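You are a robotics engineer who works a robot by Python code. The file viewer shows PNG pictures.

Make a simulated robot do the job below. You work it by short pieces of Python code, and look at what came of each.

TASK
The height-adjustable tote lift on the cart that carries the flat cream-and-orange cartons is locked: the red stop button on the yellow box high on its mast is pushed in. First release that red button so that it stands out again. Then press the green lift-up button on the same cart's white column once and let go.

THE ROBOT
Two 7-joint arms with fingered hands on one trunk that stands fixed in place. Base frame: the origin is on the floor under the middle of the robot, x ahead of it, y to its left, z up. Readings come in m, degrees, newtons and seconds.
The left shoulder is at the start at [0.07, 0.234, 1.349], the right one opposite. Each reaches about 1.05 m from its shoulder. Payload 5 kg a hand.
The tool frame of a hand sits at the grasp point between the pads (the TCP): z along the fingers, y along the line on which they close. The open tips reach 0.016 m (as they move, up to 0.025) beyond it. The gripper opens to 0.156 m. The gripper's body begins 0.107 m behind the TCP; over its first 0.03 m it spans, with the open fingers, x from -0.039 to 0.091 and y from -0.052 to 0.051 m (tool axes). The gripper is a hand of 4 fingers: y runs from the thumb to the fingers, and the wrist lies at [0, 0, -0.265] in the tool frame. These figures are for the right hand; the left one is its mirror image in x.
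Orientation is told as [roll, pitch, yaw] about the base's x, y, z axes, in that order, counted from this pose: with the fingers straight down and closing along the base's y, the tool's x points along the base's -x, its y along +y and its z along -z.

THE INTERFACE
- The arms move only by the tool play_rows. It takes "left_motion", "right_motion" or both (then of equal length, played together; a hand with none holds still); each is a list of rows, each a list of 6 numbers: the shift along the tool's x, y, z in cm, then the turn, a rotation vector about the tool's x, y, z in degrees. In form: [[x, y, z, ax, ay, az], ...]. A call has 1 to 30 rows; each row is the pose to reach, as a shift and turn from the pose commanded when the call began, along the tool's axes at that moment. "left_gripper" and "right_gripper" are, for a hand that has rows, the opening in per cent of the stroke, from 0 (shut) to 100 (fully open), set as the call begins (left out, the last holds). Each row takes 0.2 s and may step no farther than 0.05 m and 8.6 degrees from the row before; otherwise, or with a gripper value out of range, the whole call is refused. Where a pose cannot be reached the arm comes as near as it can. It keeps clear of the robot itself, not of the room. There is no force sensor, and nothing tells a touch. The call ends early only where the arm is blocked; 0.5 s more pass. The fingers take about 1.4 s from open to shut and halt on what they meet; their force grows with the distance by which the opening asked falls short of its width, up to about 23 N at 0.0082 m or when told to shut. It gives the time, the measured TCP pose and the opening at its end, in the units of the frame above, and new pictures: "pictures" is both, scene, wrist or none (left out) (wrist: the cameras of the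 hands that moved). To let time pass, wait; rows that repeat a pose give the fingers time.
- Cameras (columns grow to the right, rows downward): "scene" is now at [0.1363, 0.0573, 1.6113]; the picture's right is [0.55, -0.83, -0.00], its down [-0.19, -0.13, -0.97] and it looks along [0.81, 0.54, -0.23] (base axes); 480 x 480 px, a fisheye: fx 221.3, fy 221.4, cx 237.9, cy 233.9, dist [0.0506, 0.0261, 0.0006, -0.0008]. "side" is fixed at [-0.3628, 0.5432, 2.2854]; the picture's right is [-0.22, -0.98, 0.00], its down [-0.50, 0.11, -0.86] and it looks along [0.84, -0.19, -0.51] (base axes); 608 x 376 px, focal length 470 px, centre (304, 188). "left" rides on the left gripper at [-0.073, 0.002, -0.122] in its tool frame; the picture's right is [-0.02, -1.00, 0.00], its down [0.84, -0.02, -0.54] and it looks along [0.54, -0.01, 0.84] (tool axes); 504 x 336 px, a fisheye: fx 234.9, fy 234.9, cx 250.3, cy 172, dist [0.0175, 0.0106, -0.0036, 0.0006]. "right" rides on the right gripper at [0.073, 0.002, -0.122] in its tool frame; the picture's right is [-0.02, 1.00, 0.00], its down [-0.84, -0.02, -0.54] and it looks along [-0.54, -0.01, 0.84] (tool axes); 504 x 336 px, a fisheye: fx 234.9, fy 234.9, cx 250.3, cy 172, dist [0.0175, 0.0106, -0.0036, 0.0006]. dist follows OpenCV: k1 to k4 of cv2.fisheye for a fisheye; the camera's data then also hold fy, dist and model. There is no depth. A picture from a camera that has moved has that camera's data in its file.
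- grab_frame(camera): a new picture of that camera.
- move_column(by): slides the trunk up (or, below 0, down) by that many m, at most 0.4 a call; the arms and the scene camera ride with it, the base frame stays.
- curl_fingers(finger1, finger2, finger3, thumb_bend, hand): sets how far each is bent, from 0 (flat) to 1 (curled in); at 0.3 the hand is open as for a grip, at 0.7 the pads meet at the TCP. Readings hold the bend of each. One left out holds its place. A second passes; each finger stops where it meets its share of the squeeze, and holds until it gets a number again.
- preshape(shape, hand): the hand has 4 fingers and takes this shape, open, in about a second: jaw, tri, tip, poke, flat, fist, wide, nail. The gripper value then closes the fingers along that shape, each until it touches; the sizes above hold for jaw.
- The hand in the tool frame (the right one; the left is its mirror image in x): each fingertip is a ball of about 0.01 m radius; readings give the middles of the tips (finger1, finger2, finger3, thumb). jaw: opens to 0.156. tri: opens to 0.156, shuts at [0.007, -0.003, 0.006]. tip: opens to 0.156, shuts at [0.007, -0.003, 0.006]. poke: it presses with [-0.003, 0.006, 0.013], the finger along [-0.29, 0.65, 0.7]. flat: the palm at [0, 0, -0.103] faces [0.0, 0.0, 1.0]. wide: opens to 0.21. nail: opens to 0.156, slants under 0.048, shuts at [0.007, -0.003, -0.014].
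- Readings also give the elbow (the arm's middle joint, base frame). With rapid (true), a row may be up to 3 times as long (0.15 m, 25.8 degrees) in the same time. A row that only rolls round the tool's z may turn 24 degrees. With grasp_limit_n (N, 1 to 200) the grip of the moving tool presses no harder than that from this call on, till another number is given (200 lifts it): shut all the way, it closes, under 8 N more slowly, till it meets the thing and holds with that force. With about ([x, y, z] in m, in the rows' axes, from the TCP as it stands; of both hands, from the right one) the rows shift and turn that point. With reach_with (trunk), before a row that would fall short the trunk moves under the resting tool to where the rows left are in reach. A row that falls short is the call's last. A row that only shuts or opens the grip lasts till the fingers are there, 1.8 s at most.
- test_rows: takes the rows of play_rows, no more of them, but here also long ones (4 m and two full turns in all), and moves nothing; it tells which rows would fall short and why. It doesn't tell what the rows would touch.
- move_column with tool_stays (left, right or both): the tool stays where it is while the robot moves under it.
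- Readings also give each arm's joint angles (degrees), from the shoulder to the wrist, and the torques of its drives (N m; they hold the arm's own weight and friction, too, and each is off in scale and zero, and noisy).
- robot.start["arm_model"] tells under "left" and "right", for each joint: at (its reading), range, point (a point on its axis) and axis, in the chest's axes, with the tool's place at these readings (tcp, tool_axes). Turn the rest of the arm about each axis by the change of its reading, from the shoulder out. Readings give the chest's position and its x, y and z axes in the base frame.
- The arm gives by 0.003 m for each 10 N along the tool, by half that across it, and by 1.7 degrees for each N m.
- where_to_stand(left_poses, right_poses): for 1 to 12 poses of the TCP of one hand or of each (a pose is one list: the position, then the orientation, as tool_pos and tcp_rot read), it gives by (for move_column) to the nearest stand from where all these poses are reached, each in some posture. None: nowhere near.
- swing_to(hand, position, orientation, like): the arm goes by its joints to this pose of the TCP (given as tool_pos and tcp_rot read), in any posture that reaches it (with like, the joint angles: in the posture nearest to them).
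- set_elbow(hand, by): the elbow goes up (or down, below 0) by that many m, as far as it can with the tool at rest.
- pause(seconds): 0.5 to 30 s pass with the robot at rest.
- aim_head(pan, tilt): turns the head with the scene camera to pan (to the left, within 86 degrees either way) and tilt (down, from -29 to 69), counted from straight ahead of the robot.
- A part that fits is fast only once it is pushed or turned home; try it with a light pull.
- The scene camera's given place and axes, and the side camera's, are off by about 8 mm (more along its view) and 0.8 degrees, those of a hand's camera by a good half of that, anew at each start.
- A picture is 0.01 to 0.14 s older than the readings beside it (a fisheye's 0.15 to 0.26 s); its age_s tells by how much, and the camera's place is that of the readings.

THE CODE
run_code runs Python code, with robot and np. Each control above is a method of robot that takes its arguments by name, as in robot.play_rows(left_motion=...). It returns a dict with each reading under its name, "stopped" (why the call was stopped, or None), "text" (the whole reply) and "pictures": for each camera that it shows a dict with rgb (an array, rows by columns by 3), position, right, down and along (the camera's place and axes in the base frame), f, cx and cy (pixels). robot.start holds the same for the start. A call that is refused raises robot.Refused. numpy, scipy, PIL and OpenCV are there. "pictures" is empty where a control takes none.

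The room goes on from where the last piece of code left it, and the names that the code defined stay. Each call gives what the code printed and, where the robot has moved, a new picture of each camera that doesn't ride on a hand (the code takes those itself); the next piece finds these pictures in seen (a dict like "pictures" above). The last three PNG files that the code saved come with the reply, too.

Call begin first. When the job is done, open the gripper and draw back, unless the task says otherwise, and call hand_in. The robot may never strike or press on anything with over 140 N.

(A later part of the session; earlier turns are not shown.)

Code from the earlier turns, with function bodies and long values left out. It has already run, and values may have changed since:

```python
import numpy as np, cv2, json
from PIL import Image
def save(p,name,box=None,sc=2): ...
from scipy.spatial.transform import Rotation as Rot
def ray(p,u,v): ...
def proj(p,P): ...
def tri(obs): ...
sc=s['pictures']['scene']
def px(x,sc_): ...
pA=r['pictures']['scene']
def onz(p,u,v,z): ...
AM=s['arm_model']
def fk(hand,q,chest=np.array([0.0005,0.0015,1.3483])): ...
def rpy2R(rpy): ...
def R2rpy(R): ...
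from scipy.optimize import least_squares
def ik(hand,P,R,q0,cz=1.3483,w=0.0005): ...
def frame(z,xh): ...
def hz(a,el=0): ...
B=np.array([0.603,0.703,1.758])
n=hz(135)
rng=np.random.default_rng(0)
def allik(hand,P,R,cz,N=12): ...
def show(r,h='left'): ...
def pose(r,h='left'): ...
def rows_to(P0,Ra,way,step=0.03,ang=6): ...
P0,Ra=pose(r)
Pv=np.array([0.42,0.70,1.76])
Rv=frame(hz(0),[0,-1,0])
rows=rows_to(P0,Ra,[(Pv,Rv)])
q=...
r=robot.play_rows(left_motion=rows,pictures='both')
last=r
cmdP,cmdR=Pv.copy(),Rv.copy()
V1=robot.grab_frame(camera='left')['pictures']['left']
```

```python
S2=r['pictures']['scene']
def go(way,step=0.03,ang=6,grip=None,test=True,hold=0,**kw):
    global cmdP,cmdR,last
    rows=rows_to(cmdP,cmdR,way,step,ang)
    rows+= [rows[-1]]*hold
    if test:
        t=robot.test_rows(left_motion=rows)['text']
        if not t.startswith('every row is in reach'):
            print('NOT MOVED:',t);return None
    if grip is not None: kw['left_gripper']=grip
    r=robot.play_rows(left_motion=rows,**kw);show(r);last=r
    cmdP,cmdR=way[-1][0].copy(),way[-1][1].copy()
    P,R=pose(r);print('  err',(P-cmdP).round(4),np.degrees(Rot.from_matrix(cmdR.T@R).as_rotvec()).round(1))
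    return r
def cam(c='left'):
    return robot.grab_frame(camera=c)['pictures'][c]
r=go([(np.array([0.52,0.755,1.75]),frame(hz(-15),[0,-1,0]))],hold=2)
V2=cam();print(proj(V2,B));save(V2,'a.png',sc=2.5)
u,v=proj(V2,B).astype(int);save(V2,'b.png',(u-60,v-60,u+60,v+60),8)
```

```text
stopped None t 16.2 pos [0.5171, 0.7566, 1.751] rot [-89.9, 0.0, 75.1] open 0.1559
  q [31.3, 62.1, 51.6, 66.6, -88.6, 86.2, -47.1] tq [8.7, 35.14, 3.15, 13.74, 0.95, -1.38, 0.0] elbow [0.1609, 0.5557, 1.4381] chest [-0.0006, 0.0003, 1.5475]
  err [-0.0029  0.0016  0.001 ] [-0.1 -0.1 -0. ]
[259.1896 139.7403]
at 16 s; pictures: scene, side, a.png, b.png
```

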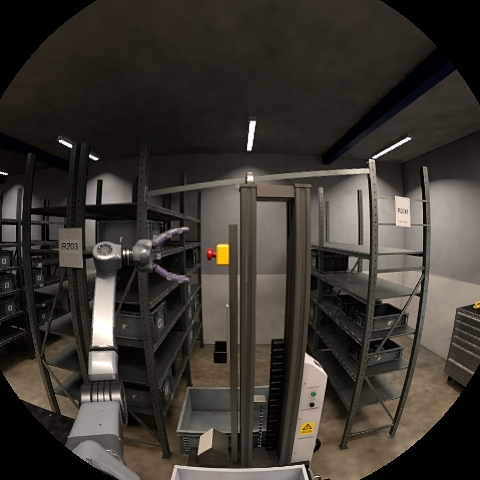

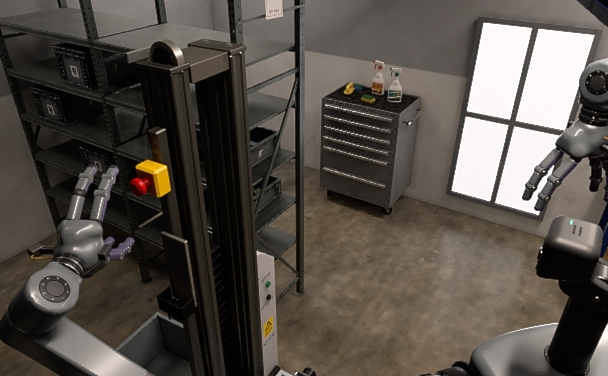

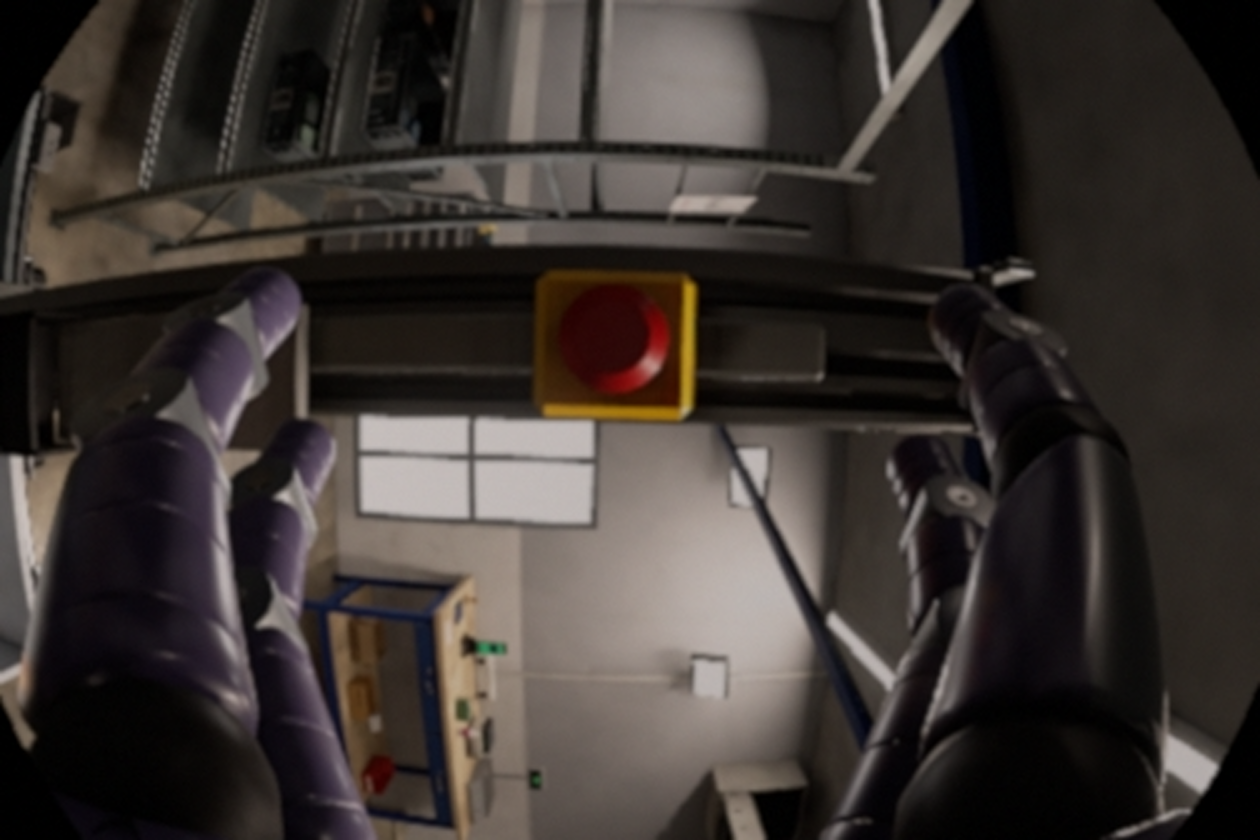

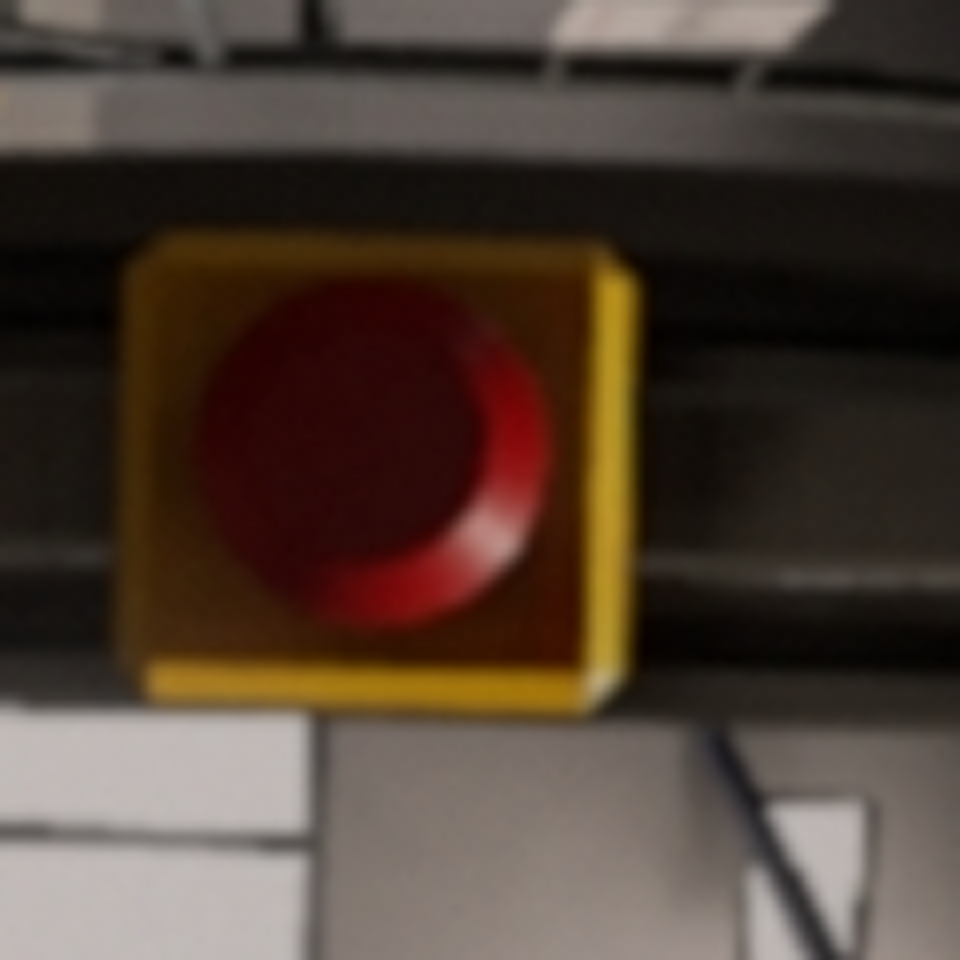

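```python
def snap():
    g=robot.grab_frame(camera='left');p=g['pictures']['left']
    p['P'],p['R']=pose(last);p['tips']=np.array(last['left_fingertips']);return p
V2=snap()
V1['P']=np.array([0.4216, 0.698, 1.7618]);V1['R']=rpy2R([-89.9,0,90.1])
views=[V1,V2]
def lookat(campos,tgt,roll=0,off=0):
    # tool pose so that the camera is at campos and looks at tgt
    a=np.array(tgt)-np.array(campos);a/=np.linalg.norm(a)
    Rc=frame(a,np.cross(a,[0,0,1]))@Rot.from_euler('z',roll,degrees=True).as_matrix()
    R=Rc@Rot.from_euler('y',-33+off,degrees=True).as_matrix()
    return np.array(campos)-R@np.array([-0.073,0.002,-0.122]),R
B=np.array([0.603,0.703,1.747])
def clear(P,R):
    # crude: tips' smallest distance to box centre and mast axis
    t=[P+R@np.array(x) for x in last['left_fingertips']]
    return round(min(np.linalg.norm(x-B) for x in t),3),round(min(np.linalg.norm((x-np.array([.68,.60,0]))[:2]) for x in t),3)
cands=[lookat(B+0.24*hz(160,25),B,0,0),lookat(B+0.24*hz(165,-25),B,0,0),lookat(B+0.26*hz(205,0),B,0,20)]
for P,R in cands: print(P,R2rpy(R),clear(P,R))
for i,c in enumerate(cands[:2]):
    r=go([c],hold=3)
    if r: views.append(snap());save(views[-1],'v%d.png'%i,sc=2)
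```

```text
[0.5222 0.738  1.7902] [-68.6406 -13.3073 100.4795] (np.float64(0.118), np.float64(0.155))
[0.5178 0.7312 1.7074] [-111.3594   13.3073  105.4795] (np.float64(0.118), np.float64(0.154))
[0.5084 0.6107 1.749 ] [-90.   0. 128.] (np.float64(0.152), np.float64(0.153))
stopped None t 19.0 pos [0.5203, 0.7374, 1.7916] rot [-68.8, -13.4, 100.6] open 0.1559
  q [21.7, 77.0, 48.7, 83.0, -113.1, 85.7, -24.8] tq [8.28, 34.72, 7.73, 7.11, 0.52, -1.66, 0.02] elbow [0.1087, 0.5819, 1.5079] chest [0.0003, 0.0001, 1.5499]
  err [-0.0019 -0.0006  0.0014] [ 0.1 -0.1  0. ]
stopped None t 21.6 pos [0.518, 0.7313, 1.7076] rot [-111.2, 13.5, 105.9] open 0.1559
  q [21.2, 25.7, 62.2, 108.2, -116.8, 50.7, -27.6] tq [10.54, 27.01, -1.81, 12.94, 0.77, -1.12, 0.0] elbow [0.194, 0.4128, 1.2716] chest [-0.0006, -0.0001, 1.5491]
  err [0.0002 0.0001 0.0002] [-0.1 -0.5 -0. ]
at 22 s; pictures: scene, side, v0.png, v1.png
```

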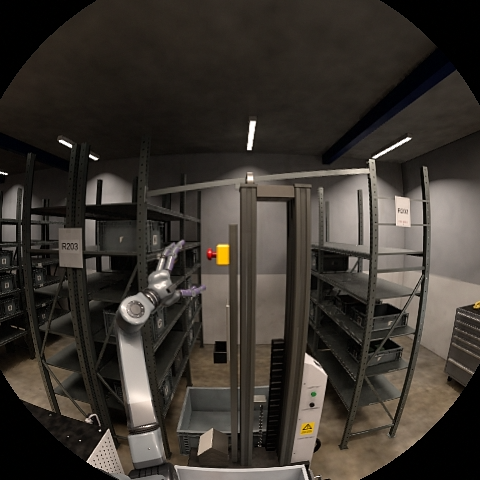

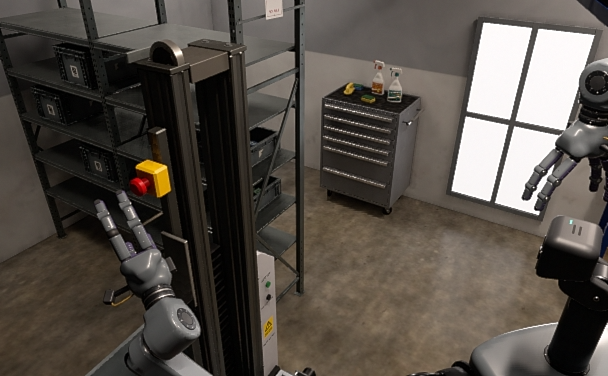

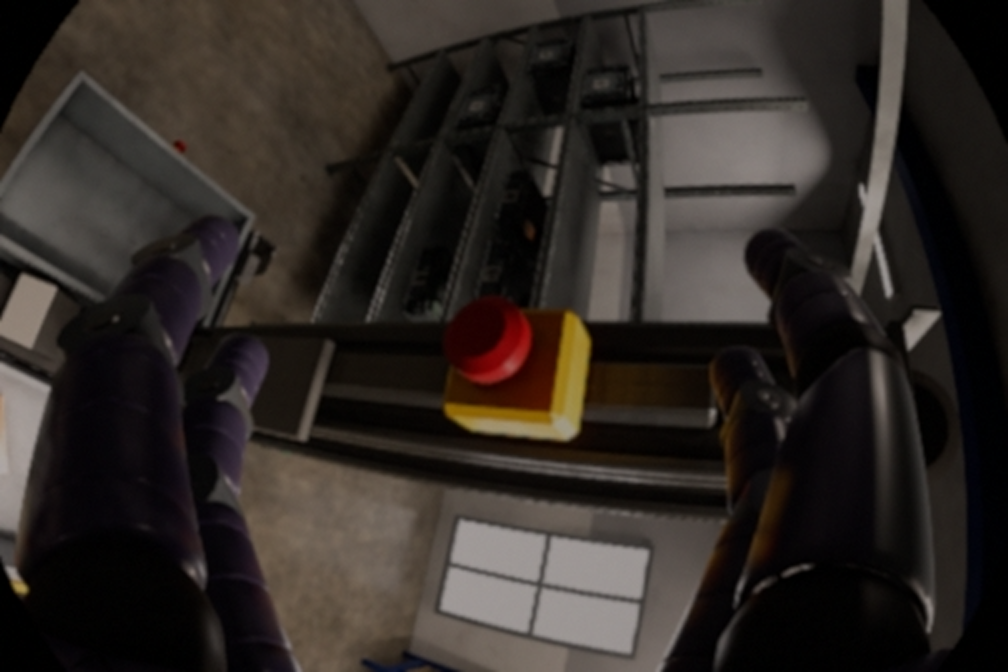

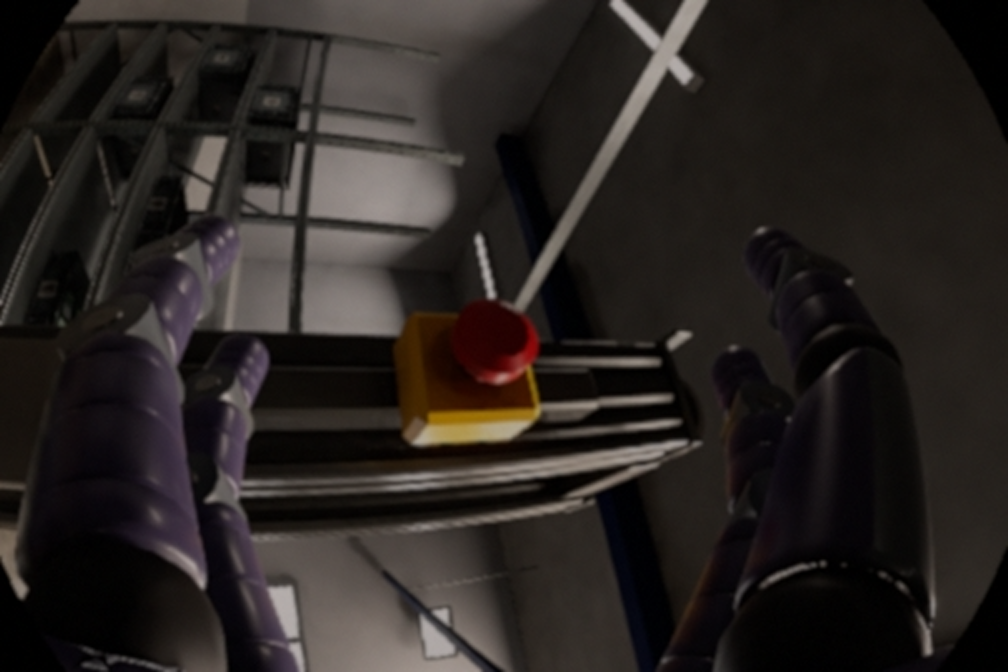

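```python
r=go([(np.array([0.48,0.68,1.74]),frame(hz(25),[0,-1,0])),cands[2]],hold=3)
if r: views.append(snap());save(views[-1],'v0.png',sc=2)
c=lookat(B+0.26*hz(222,0),B,0,15);print(c[0],clear(*c))
c=(np.array([0.515,0.615,1.745]),frame(hz(50),[0,0,-1]));print(clear(*c))
r=go([(np.array([0.49,0.60,1.745]),frame(hz(45),[.7,-.7,-1])),c],hold=3)
if r: views.append(snap());save(views[-1],'v1.png',sc=2)
```

```text
stopped None t 24.0 pos [0.5077, 0.6086, 1.7467] rot [-90.0, 0.1, 128.2] open 0.1559
  q [16.5, 49.5, 49.8, 130.6, -154.5, 84.0, 13.6] tq [8.6, 24.03, 5.52, 2.7, -0.15, -1.9, -0.09] elbow [0.1502, 0.5157, 1.352] chest [-0.0005, 0.0003, 1.5492]
  err [-0.0007 -0.0021 -0.0023] [ 0.  -0.2 -0.1]
[0.534  0.5982 1.749 ] (np.float64(0.148), np.float64(0.124))
(np.float64(0.143), np.float64(0.101))
stopped None t 28.0 pos [0.5129, 0.6164, 1.7458] rot [-176.6, -89.9, -133.3] open 0.1559
  q [-6.3, 70.1, 57.4, 129.1, -158.9, 87.6, -51.1] tq [8.46, 25.83, 10.74, -1.35, -0.76, -1.49, 0.08] elbow [0.0762, 0.5745, 1.454] chest [-0.0008, -0.0002, 1.5492]
  err [-0.0021  0.0014  0.0008] [-0.1 -0.1 -0. ]
at 28 s; pictures: scene, side, v0.png, v1.png
```

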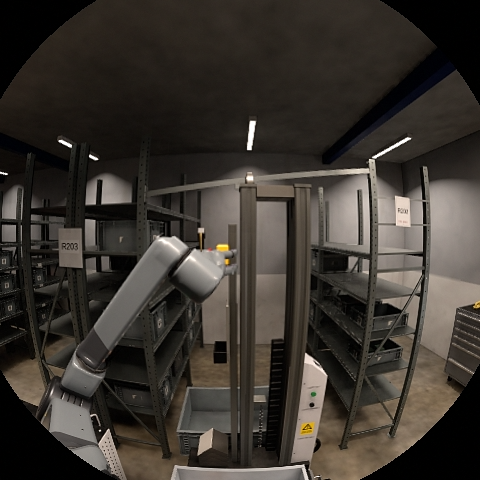

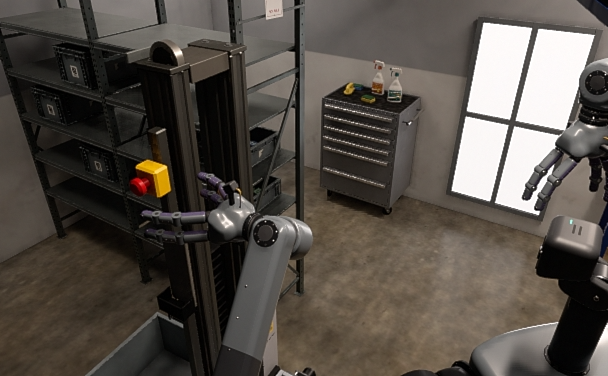

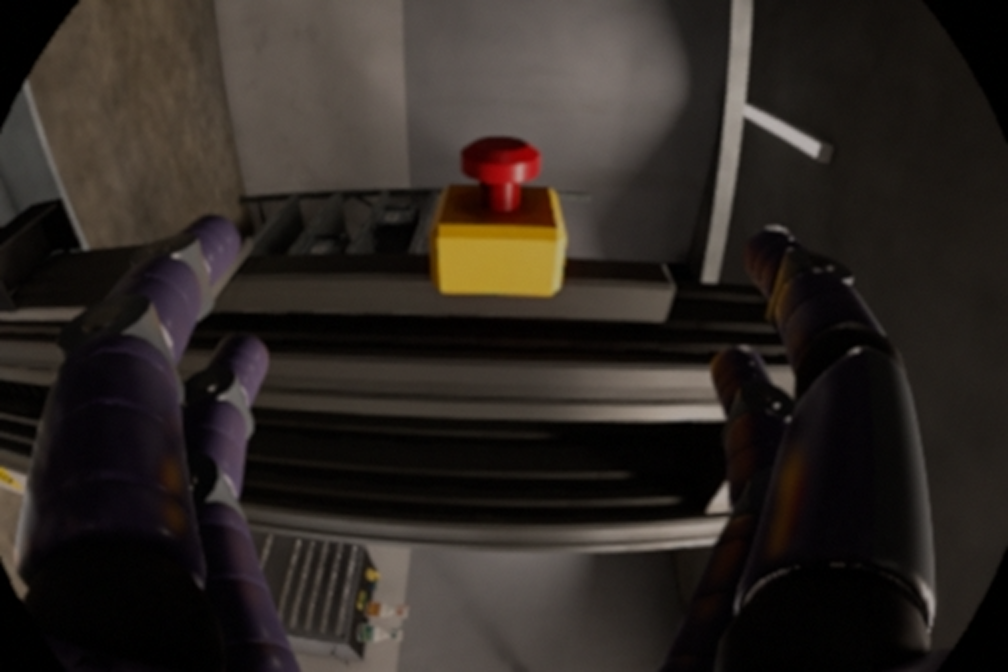

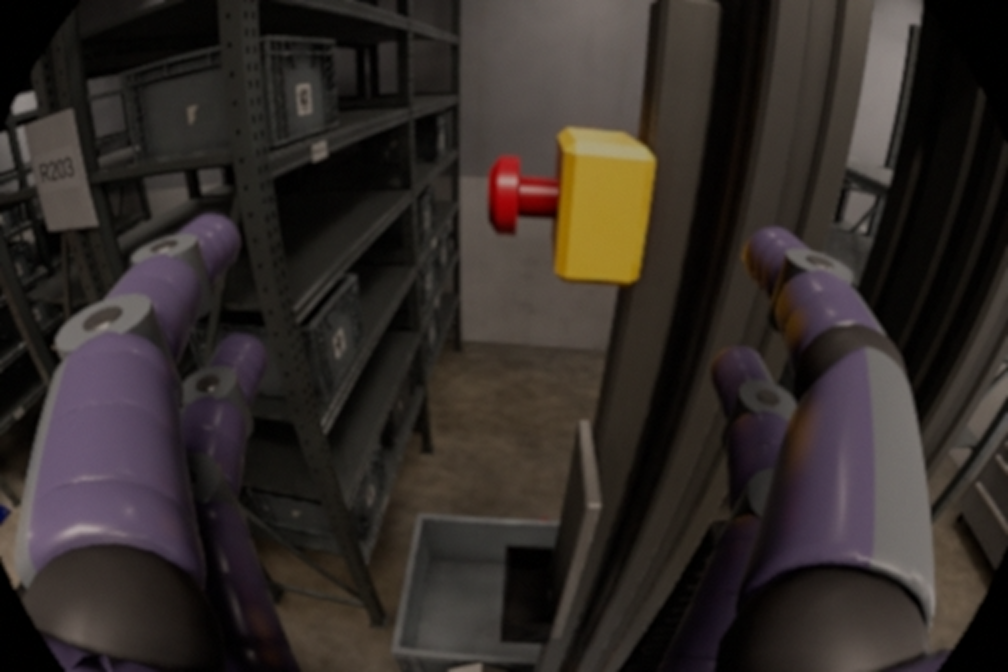

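```python
def corr(p,x):
    # x: 3 shift (camera axes, m), 3 rot (camera axes, rad)
    C=np.c_[p['right'],p['down'],p['along']];U,_,Vt=np.linalg.svd(C);C=U@Vt
    q=dict(p);q['position']=np.array(p['position'])+C@x[:3];C2=C@Rot.from_rotvec(x[3:6]).as_matrix()
    q['right'],q['down'],q['along']=C2.T;return q
heads=[(px(601.5,2.5),px(214,2.5)),(245.4,135.2),(px(488.5,2),px(340,2)),(px(496,2),px(342,2)),(px(501,2),px(160.5,2)),(px(505,2),px(194.5,2))]
print(tri([(v,*h) for v,h in zip(views,heads)]))
# fingertip overlay
im=cv2.resize(views[5]['rgb'],None,fx=3,fy=3,interpolation=cv2.INTER_CUBIC)
v=views[5]
for t in v['tips']:
    W=v['P']+v['R']@t;u=proj(v,W);rad=0.01/np.linalg.norm(W-v['position'])*v['f'];print(t,u,rad)
    cv2.circle(im,(int(u[0]*3+1),int(u[1]*3+1)),int(rad*3),(0,255,0),1)
Image.fromarray(im).save('a.png')
# feature matches
sift=cv2.SIFT_create(contrastThreshold=0.015)
def feats(p):
    g=cv2.cvtColor(p['rgb'],cv2.COLOR_RGB2GRAY);g=(255*(g/255.)**0.6).astype(np.uint8);g=cv2.resize(g,None,fx=2,fy=2,interpolation=cv2.INTER_CUBIC)
    k,d=sift.detectAndCompute(g,None);return np.array([[px(a.pt[0],2),px(a.pt[1],2)] for a in k]),d
F=[feats(v) for v in views];M=[]
def epi(a,b,u,w):
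    o1,d1=ray(a,*u);o2,d2=ray(b,*w);t=o2-o1;t/=np.linalg.norm(t)
    nn=np.cross(t,d1);n2=np.cross(t,d2)
    return (nn@d2)/np.sqrt(.5*(nn@nn+n2@n2))
for i in range(6):
  for j in range(i+1,6):
    ms=cv2.BFMatcher().knnMatch(F[i][1],F[j][1],k=2);c=0
    for a,b in ms:
        if a.distance<0.7*b.distance:
            u,w=F[i][0][a.queryIdx],F[j][0][a.trainIdx]
            if np.linalg.norm(u-w)>4 and abs(epi(views[i],views[j],u,w))<0.03: M.append((i,j,u,w));c+=1
    print(i,j,c,end='; ')
```

```text
(array([0.5975, 0.7103, 1.7465]), [0.0006, 0.0033, 0.0028, 0.0035, 0.0011, 0.0073])
[-0.0226  0.0881  0.0062] [113.5464 127.0012] 14.40081470281076
[0.0223 0.0877 0.0059] [129.0828 183.7737] 12.92487975618985
[ 0.0226 -0.0881  0.0059] [366.7053 188.643 ] 12.840216652981786
[-0.0222 -0.0881  0.0059] [384.3443 133.4899] 14.32726986671032
0 1 49; 0 2 39; 0 3 35; 0 4 1; 0 5 1; 1 2 13; 1 3 7; 1 4 2; 1 5 0; 2 3 39; 2 4 13; 2 5 3; 3 4 9; 3 5 0; 4 5 4;
at 28 s; pictures: a.png
```

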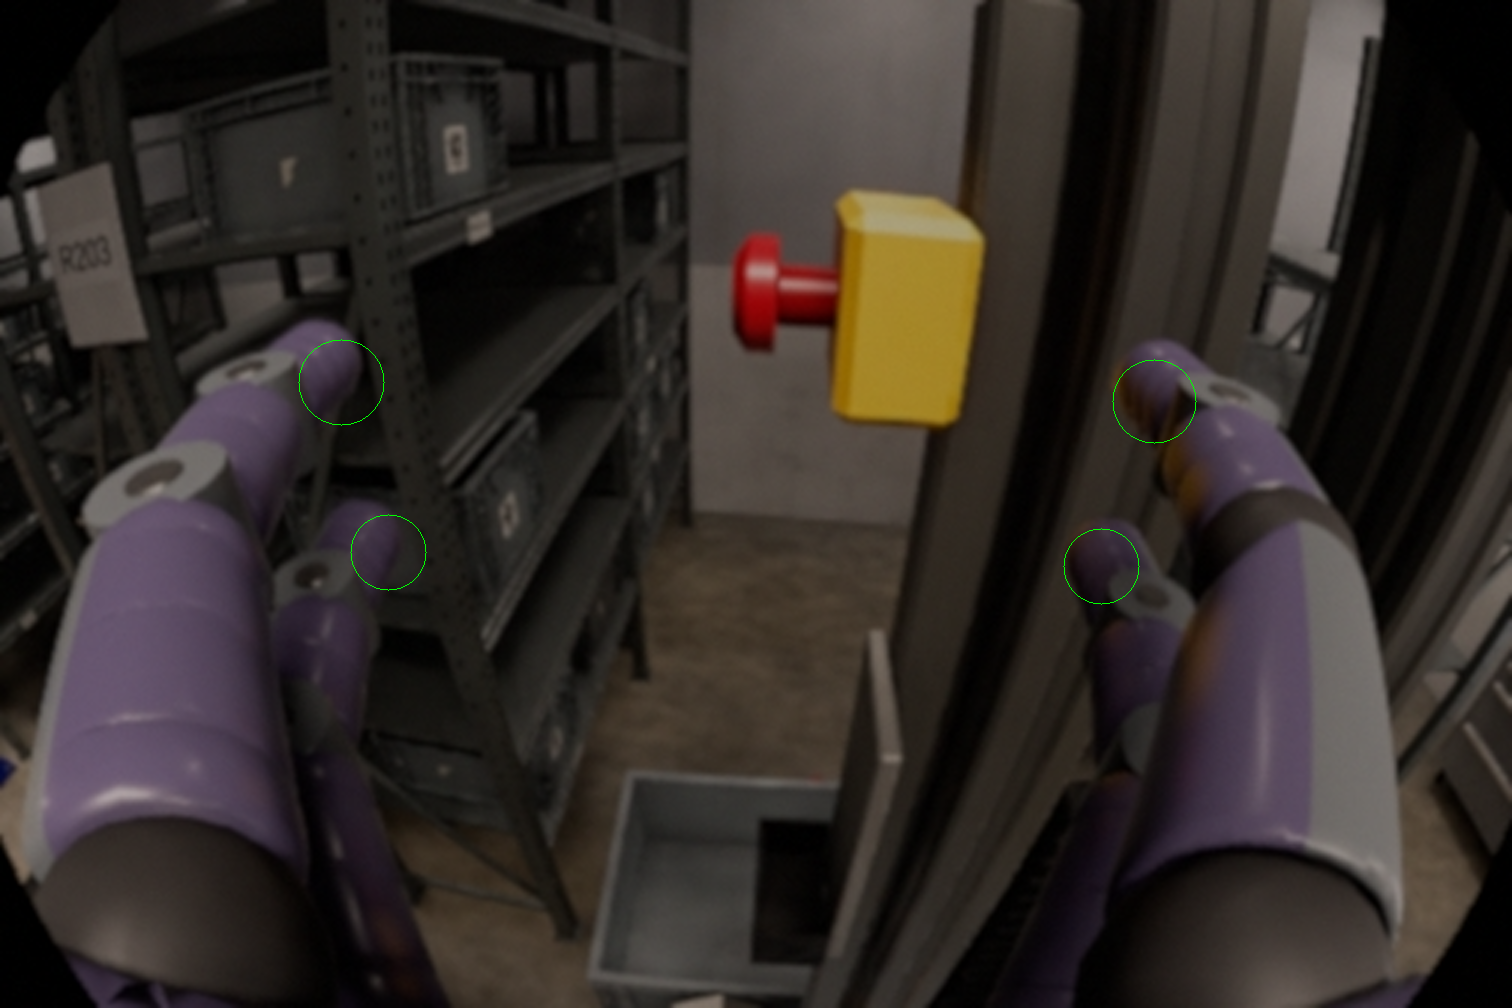

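```python
tipsobs=[(px(a,3),px(b,3)) for a,b in [(322,360),(362,538),(1104,555),(1161,378)]]
def res(x,wt=0.5):
    vs=[corr(v,x[:6]) for v in views];o=[]
    for v,h in zip(vs,heads): o+=list((proj(v,x[6:9])-h)/1.0)
    v=vs[5]
    for t,u in zip(v['tips'],tipsobs): o+=list((proj(v,v['P']+v['R']@t)-u)*wt)
    for i,j,u,w in M: o.append(epi(vs[i],vs[j],u,w)*235*0.5)
    o+=list(x[:3]/0.004)+list(x[3:6]/0.009)
    return np.array(o)
for wt in (0,0.6):
    o=least_squares(res,np.r_[np.zeros(6),B],loss='soft_l1',args=(wt,),x_scale=0.01)
    print(wt,o.x[:3],np.degrees(o.x[3:6]),o.x[6:],res(o.x,1)[:20].round(1),np.median(np.abs(o.fun[20:-6])))
XC=o.x[:6].copy();B=o.x[6:9].copy()
```

```text
0 [0.0012 0.0016 0.0016] [-0.0524  0.1027 -0.2706] [0.5965 0.7077 1.7469] [-0.5 -0.2  1.4  2.8 -0.2 -1.6  1.8 -1.  -0.3  0.5  1.   4.8  3.7  3.7  5.8  1.8 -1.8  2.3 -2.9  5.3] 0.3579604781642762
0.6 [0.0015 0.0037 0.0055] [ 0.0415  0.1488 -0.2489] [0.5967 0.7052 1.7474] [-0.6 -0.5  1.3  2.4  0.1 -1.   1.3 -0.4 -0.4 -0.   2.3  2.3  0.1 -0.1  2.6 -0.4  0.1  0.1 -0.7  1.5] 0.3315309454345832
at 28 s; pictures: none, as the robot has not moved
```

```python
B=np.array([0.5967,0.706,1.7472]);n=hz(135.5)
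r=go([(np.array([0.48,0.61,1.745]),frame(hz(40),[.7,-.7,-1])),(np.array([0.47,0.68,1.745]),frame(hz(20),[0,-1,0]))])
r=go([(np.array([0.53,0.735,1.747]),frame(hz(-20),[0,-1,0]))],hold=1)
for g in (60,45,30,20,45):
    r=robot.play_rows(left_motion=[[0]*6]*4,left_gripper=g);last=r;print(g,r['left_opening'],r['left_fingertips'],r['left_bend'])
for lean in (0,5,10,15):
    R=frame(hz(-44.5+lean),[0,-1,0])
    rows=rows_to(cmdP,cmdR,[(B+n*0.02+hz(225)*0.03,R),(B,R),(B+n*0.015,R)],0.02,5)
    print(lean,len(rows),robot.test_rows(left_motion=rows)['text'])
```

```text
stopped None t 31.8 pos [0.471, 0.6812, 1.7472] rot [-90.1, 0.1, 109.9] open 0.1559
  q [20.1, 44.1, 64.8, 115.2, -126.8, 80.8, -14.8] tq [7.93, 29.33, 1.32, 7.55, 0.46, -1.7, -0.05] elbow [0.1645, 0.4978, 1.337] chest [-0.0004, 0.0003, 1.5492]
  err [0.001  0.0012 0.0022] [ 0.1  0.1 -0.1]
stopped None t 34.4 pos [0.5293, 0.7354, 1.7471] rot [-89.9, -0.2, 69.9] open 0.1559
  q [38.7, 59.8, 47.9, 64.7, -90.3, 90.8, -48.6] tq [11.14, 32.87, 1.05, 13.74, 0.99, -1.28, -0.05] elbow [0.1833, 0.5498, 1.4374] chest [-0.0007, -0.0002, 1.5491]
  err [-0.0007  0.0004  0.0001] [-0.1  0.1  0.2]
60 0.0941 [[-0.0221, 0.0565, 0.0069], [0.0223, 0.0556, 0.0067], [0.022, -0.0558, 0.0063], [-0.0215, -0.0569, 0.0064]] [0.46, 0.46, 0.46, 0.46]
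45 0.0696 [[-0.0223, 0.0447, 0.0058], [0.0223, 0.0436, 0.0054], [0.0219, -0.0441, 0.006], [-0.022, -0.0438, 0.0058]] [0.52, 0.52, 0.52, 0.52]
30 0.0468 [[-0.0222, 0.0334, 0.0049], [0.0219, 0.0329, 0.0057], [0.0225, -0.0333, 0.0065], [-0.0222, -0.0334, 0.0055]] [0.58, 0.58, 0.58, 0.58]
20 0.0309 [[-0.0217, 0.025, 0.0061], [0.0223, 0.0247, 0.0064], [0.0224, -0.0249, 0.0058], [-0.0221, -0.0244, 0.0062]] [0.62, 0.62, 0.62, 0.62]
45 0.0694 [[-0.0218, 0.044, 0.0067], [0.0218, 0.0443, 0.0062], [0.0217, -0.044, 0.0061], [-0.022, -0.0438, 0.0056]] [0.52, 0.52, 0.52, 0.52]
0 8 every row is in reach
left fingertips at the last pose, as now bent (base frame): [[0.605, 0.729, 1.704], [0.574, 0.697, 1.704], [0.574, 0.697, 1.792], [0.605, 0.729, 1.792]]
5 7 every row is in reach
left fingertips at the last pose, as now bent (base frame): [[0.604, 0.73, 1.704], [0.576, 0.696, 1.704], [0.576, 0.696, 1.792], [0.603, 0.73, 1.792]]
10 6 every row is in reach
left fingertips at the last pose, as now bent (base frame): [[0.602, 0.732, 1.704], [0.577, 0.696, 1.704], [0.577, 0.696, 1.792], [0.602, 0.732, 1.792]]
15 6 every row is in reach
left fingertips at the last pose, as now bent (base frame): [[0.601, 0.733, 1.704], [0.579, 0.695, 1.704], [0.579, 0.695, 1.792], [0.601, 0.733, 1.792]]
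at 43 s; pictures: scene, side
```

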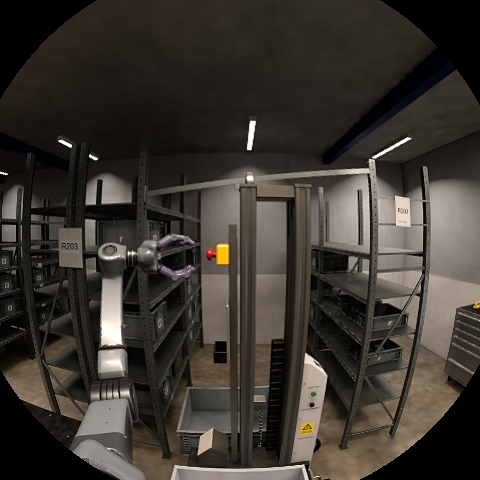

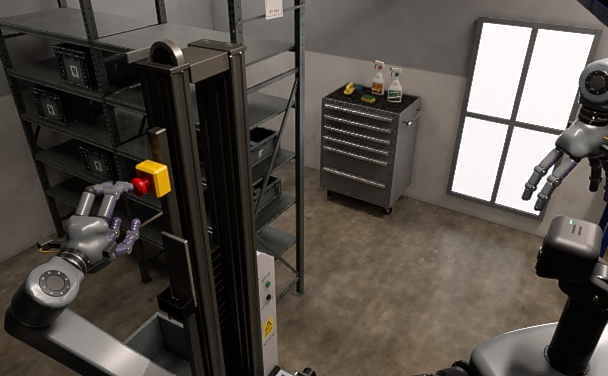

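```python
Rg=frame(hz(-44.5+6),[0,-1,0])
r=go([(B+n*0.04+hz(225)*0.015,frame(hz(-44.5+12),[0,-1,0])),(B+n*0.022,Rg)],step=0.015,ang=3,hold=3)
W1=snap()
def overlay(p,name,Bc=None,sc_=5,half=(110,75)):
    Bc=B if Bc is None else Bc
    q=corr(p,XC);im=cv2.resize(p['rgb'],None,fx=sc_,fy=sc_,interpolation=cv2.INTER_CUBIC)
    im=(255*(im/255.)**0.75).astype(np.uint8)
    e1=np.array([0,0,1.]);e2=np.cross(n,e1)
    for d,rad in((-0.008,0.022),(0.003,0.022),(0.008,0.016)):
        for a in np.linspace(0,2*np.pi,48):
            u=proj(q,Bc+n*d+rad*(np.cos(a)*e1+np.sin(a)*e2));cv2.circle(im,(int((u[0]+.5)*sc_),int((u[1]+.5)*sc_)),1,(0,255,0),-1)
    for t in p['tips']:
        W=p['P']+p['R']@t;u=proj(q,W);rad=0.01/np.linalg.norm(W-q['position'])*q['f']
        cv2.circle(im,(int((u[0]+.5)*sc_),int((u[1]+.5)*sc_)),int(rad*sc_),(0,255,255),1)
    c=proj(q,Bc).astype(int)
    Image.fromarray(im[max(0,c[1]-half[1])*sc_:(c[1]+half[1])*sc_,(c[0]-half[0])*sc_:(c[0]+half[0])*sc_]).save(name)
overlay(W1,'a.png')
S3=cam('scene');u,v=proj(S3,B).astype(int);save(S3,'b.png',(u-45,v-35,u+45,v+35),10)
```

```text
stopped None t 45.5 pos [0.5794, 0.7229, 1.7473] rot [-90.1, -0.1, 51.5] open 0.0693
  q [72.2, 64.5, 13.2, 33.0, -81.3, 101.0, -64.2] tq [13.84, 13.97, 2.19, 16.16, 1.08, -0.91, 0.03] elbow [0.218, 0.5519, 1.5375] chest [-0.0006, -0.0, 1.5491]
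  err [-0.0016  0.0015  0.0001] [0.1 0.  0.1]
at 46 s; pictures: scene, side, a.png, b.png
```

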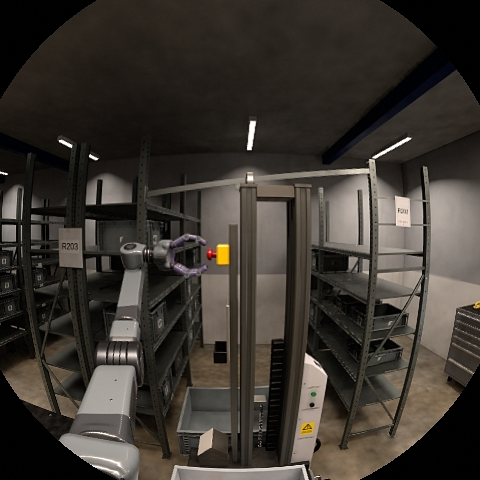

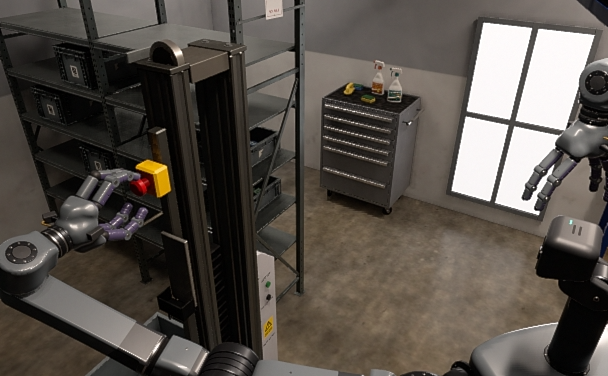

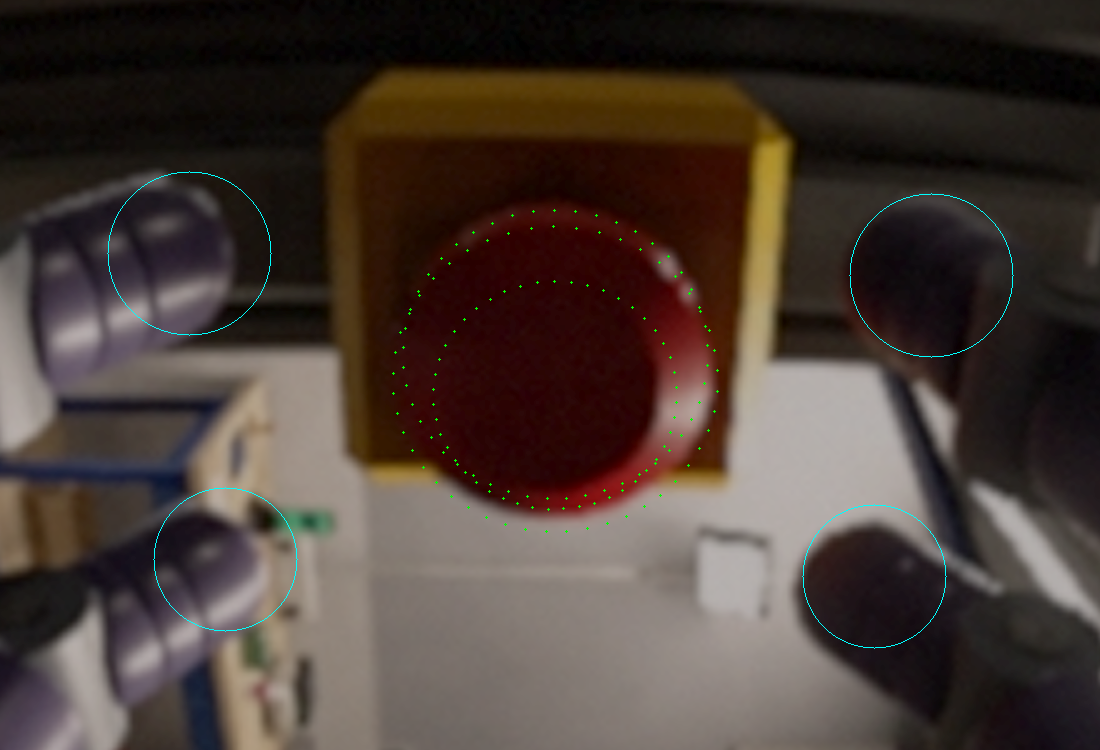

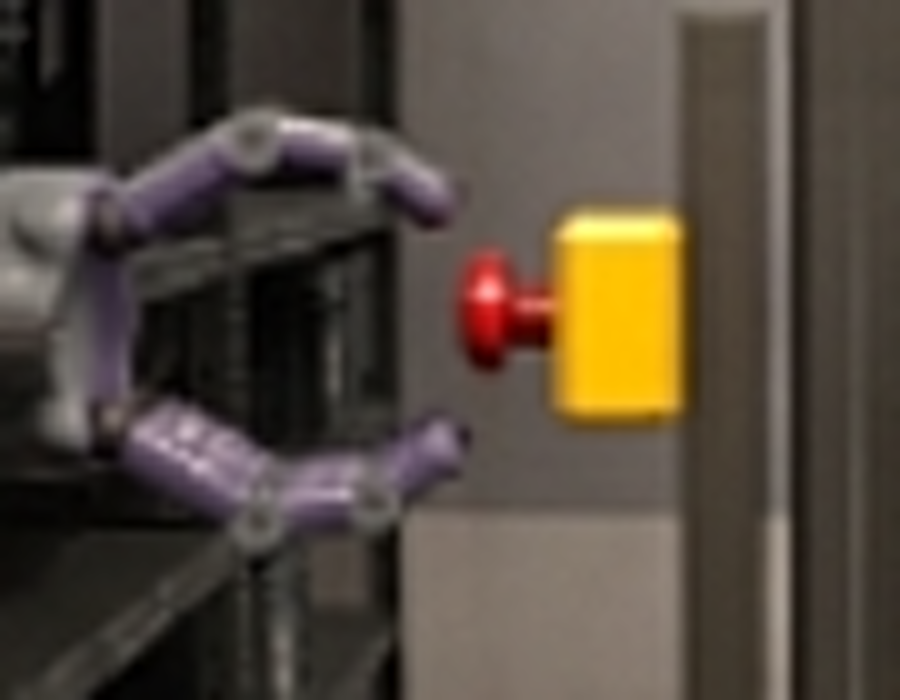

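```python
G=B+n*0.000+np.array([0,0,0.0018])
r=go([(G,Rg)],step=0.006,hold=3)
W2=snap();overlay(W2,'a.png')
def scn(name):
    S=cam('scene');u,v=proj(S,B).astype(int);save(S,name,(u-45,v-35,u+45,v+35),10);return S
S4=scn('b.png')
```

```text
stopped None t 47.0 pos [0.5959, 0.7059, 1.7497] rot [-90.1, -0.1, 51.5] open 0.0693
  q [69.7, 62.9, 14.0, 36.2, -80.7, 98.9, -62.7] tq [14.92, 14.19, 2.22, 15.76, 1.06, -0.77, -0.01] elbow [0.2222, 0.5489, 1.5276] chest [-0.0005, -0.0, 1.5491]
  err [-0.0008 -0.0001  0.0007] [0.1 0.  0.1]
at 47 s; pictures: scene, side, a.png, b.png
```

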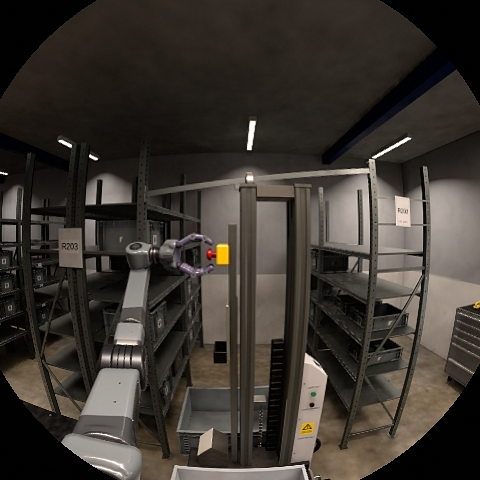

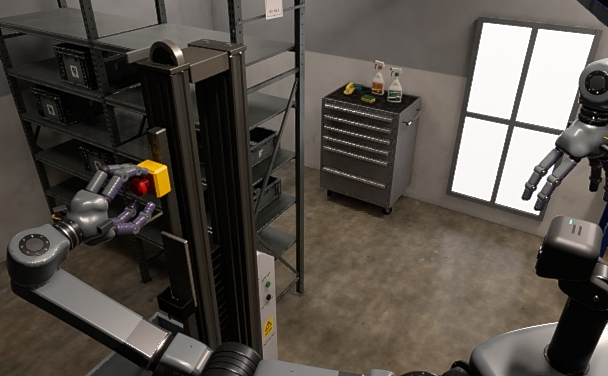

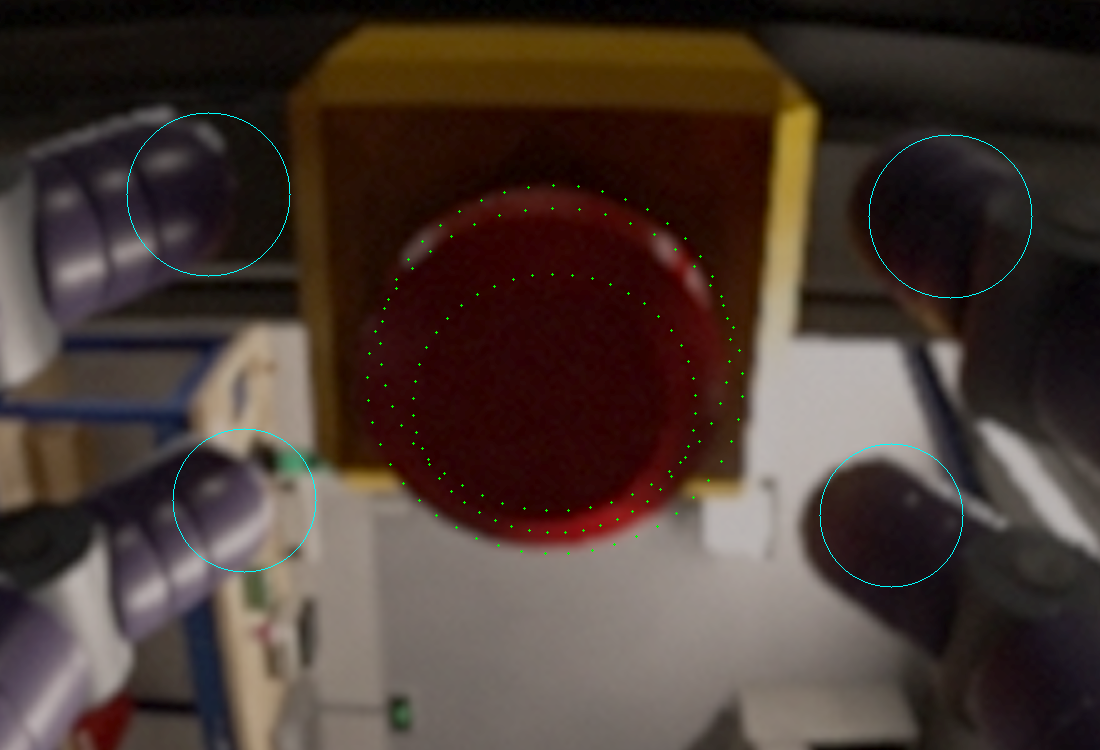

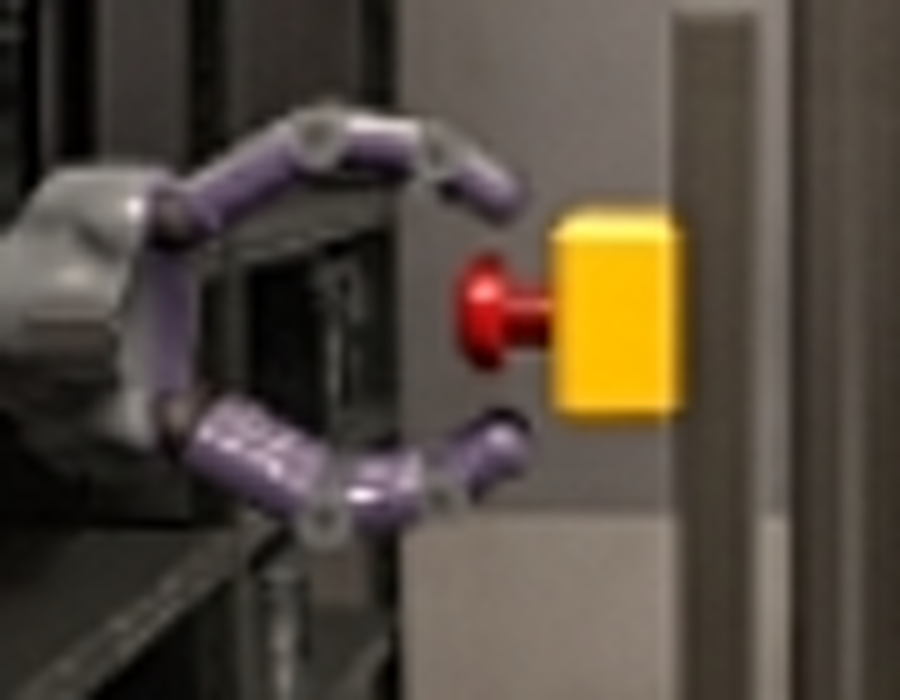

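```python
r=robot.play_rows(left_motion=[[0]*6]*6,left_gripper=0,grasp_limit_n=15);last=r;show(r);print(r['left_fingertips'],r['left_bend'])
W3=snap();overlay(W3,'a.png');S5=scn('b.png')
```

```text
stopped None t 50.7 pos [0.5959, 0.7057, 1.7484] rot [-90.0, 0.0, 51.6] open 0.0177
  q [69.6, 62.9, 14.1, 36.4, -80.6, 98.9, -62.6] tq [15.66, 17.05, 3.89, 16.82, 1.64, -1.07, -0.02] elbow [0.2236, 0.548, 1.524] chest [-0.0002, -0.0002, 1.5491]
[[-0.0222, 0.0177, 0.0065], [0.0219, 0.0148, 0.0064], [0.022, -0.0169, 0.0061], [-0.0234, -0.0185, 0.0062]] [0.66, 0.68, 0.66, 0.64]
at 51 s; pictures: scene, side, a.png, b.png
```

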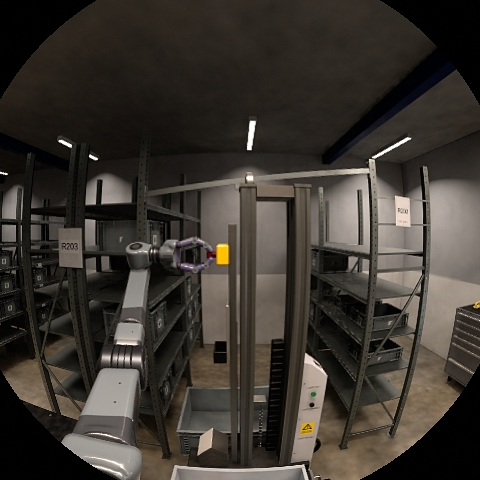

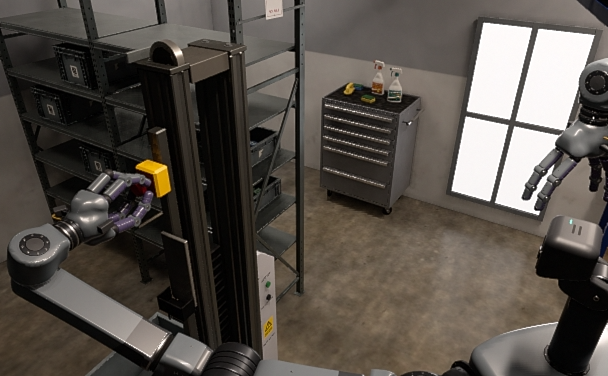

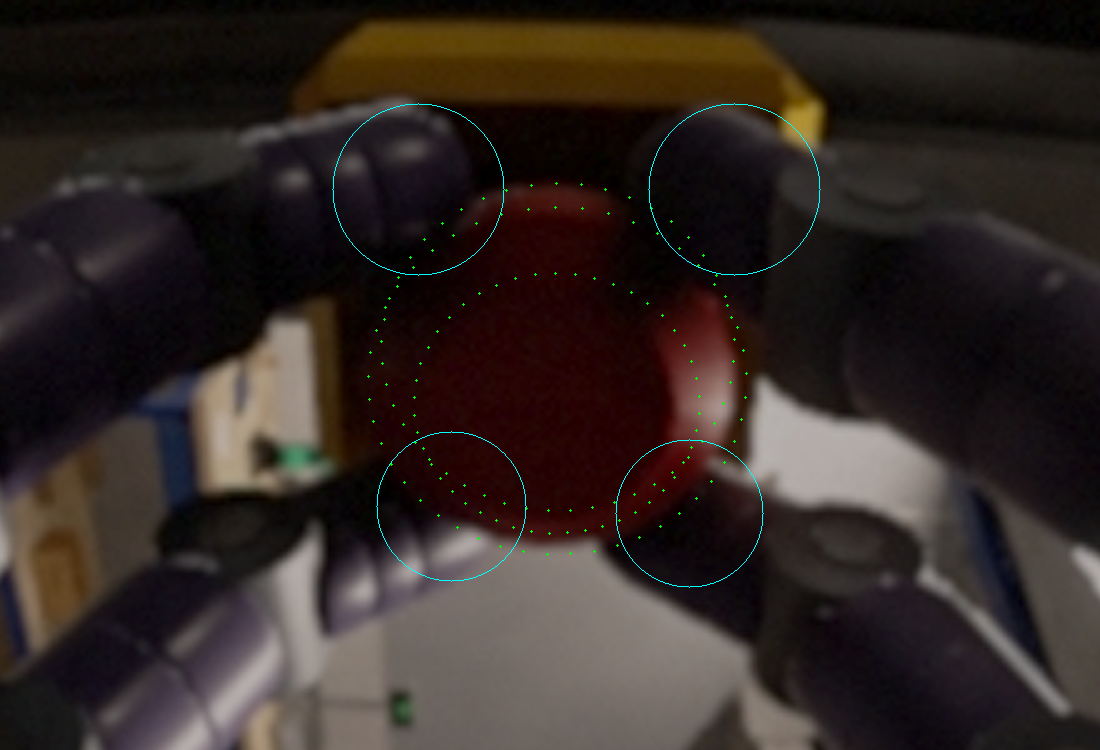

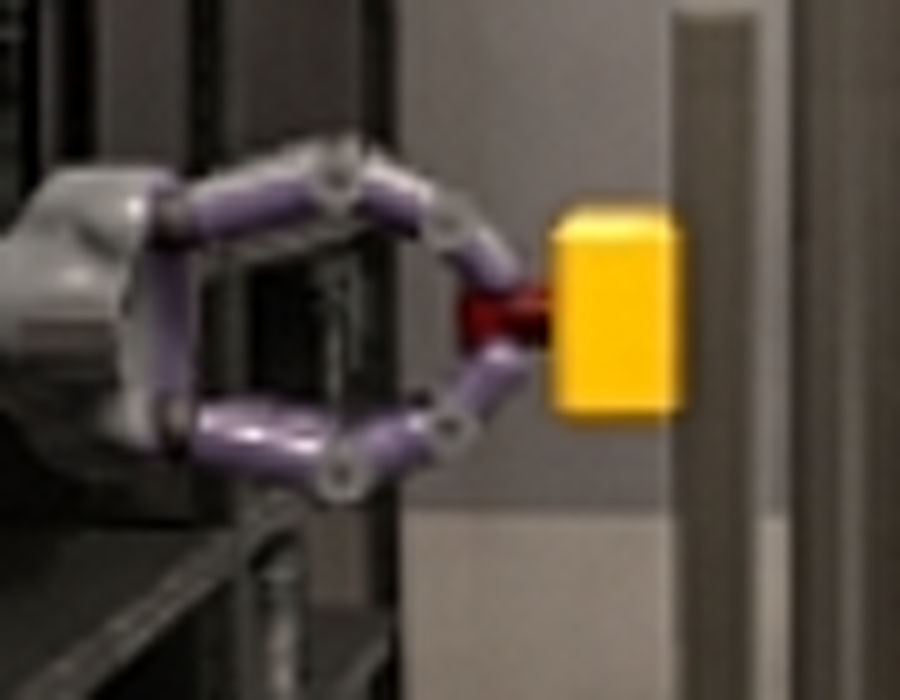

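```python
def twist(a,pull=0):
    Q=Rot.from_rotvec(-n*np.radians(a)).as_matrix()
    return (G+n*pull,Q@Rg)
for a in (4,8,12):
    r=go([twist(a)],ang=2,hold=1);print(a,r['left_fingertips'])
W4=snap();overlay(W4,'a.png');S6=scn('b.png')
```

```text
stopped None t 51.7 pos [0.5962, 0.7054, 1.7486] rot [-90.0, -3.5, 51.5] open 0.0175
  q [69.3, 62.9, 14.3, 36.5, -80.5, 98.8, -66.0] tq [16.85, 17.2, 3.9, 16.68, 1.66, -1.57, -0.22] elbow [0.2236, 0.548, 1.524] chest [0.0012, -0.0007, 1.5488]
  err [-0.0005 -0.0006 -0.0004] [-0.4  0.  -0.5]
4 [[-0.0222, 0.0177, 0.0065], [0.022, 0.0131, 0.0052], [0.0214, -0.017, 0.0057], [-0.0232, -0.018, 0.0048]]
stopped None t 52.4 pos [0.5947, 0.7058, 1.7493] rot [-90.7, -7.4, 51.5] open 0.0171
  q [68.4, 62.8, 15.1, 37.0, -79.9, 98.6, -69.8] tq [16.72, 19.79, 4.76, 16.56, 1.79, -1.6, -0.3] elbow [0.222, 0.5498, 1.5219] chest [0.0014, -0.0006, 1.5488]
  err [-0.002  -0.0002  0.0003] [-0.1  0.1 -0.6]
8 [[-0.0222, 0.0177, 0.0065], [0.0215, 0.0121, 0.0051], [0.0214, -0.017, 0.0057], [-0.024, -0.0173, 0.0045]]
stopped None t 53.3 pos [0.5951, 0.7055, 1.7493] rot [-91.2, -10.8, 51.4] open 0.0175
  q [68.1, 62.6, 15.4, 37.0, -79.6, 98.5, -73.4] tq [18.02, 19.35, 5.19, 18.07, 2.24, -2.33, -0.45] elbow [0.2268, 0.5487, 1.5203] chest [0.0014, -0.0007, 1.5488]
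  err [-0.0016 -0.0005  0.0003] [-0.   0.2 -1.1]
12 [[-0.0222, 0.0177, 0.0065], [0.0218, 0.0112, 0.0048], [0.0225, -0.0148, 0.0057], [-0.0256, -0.0163, 0.0049]]
at 53 s; pictures: scene, side, a.png, b.png
```

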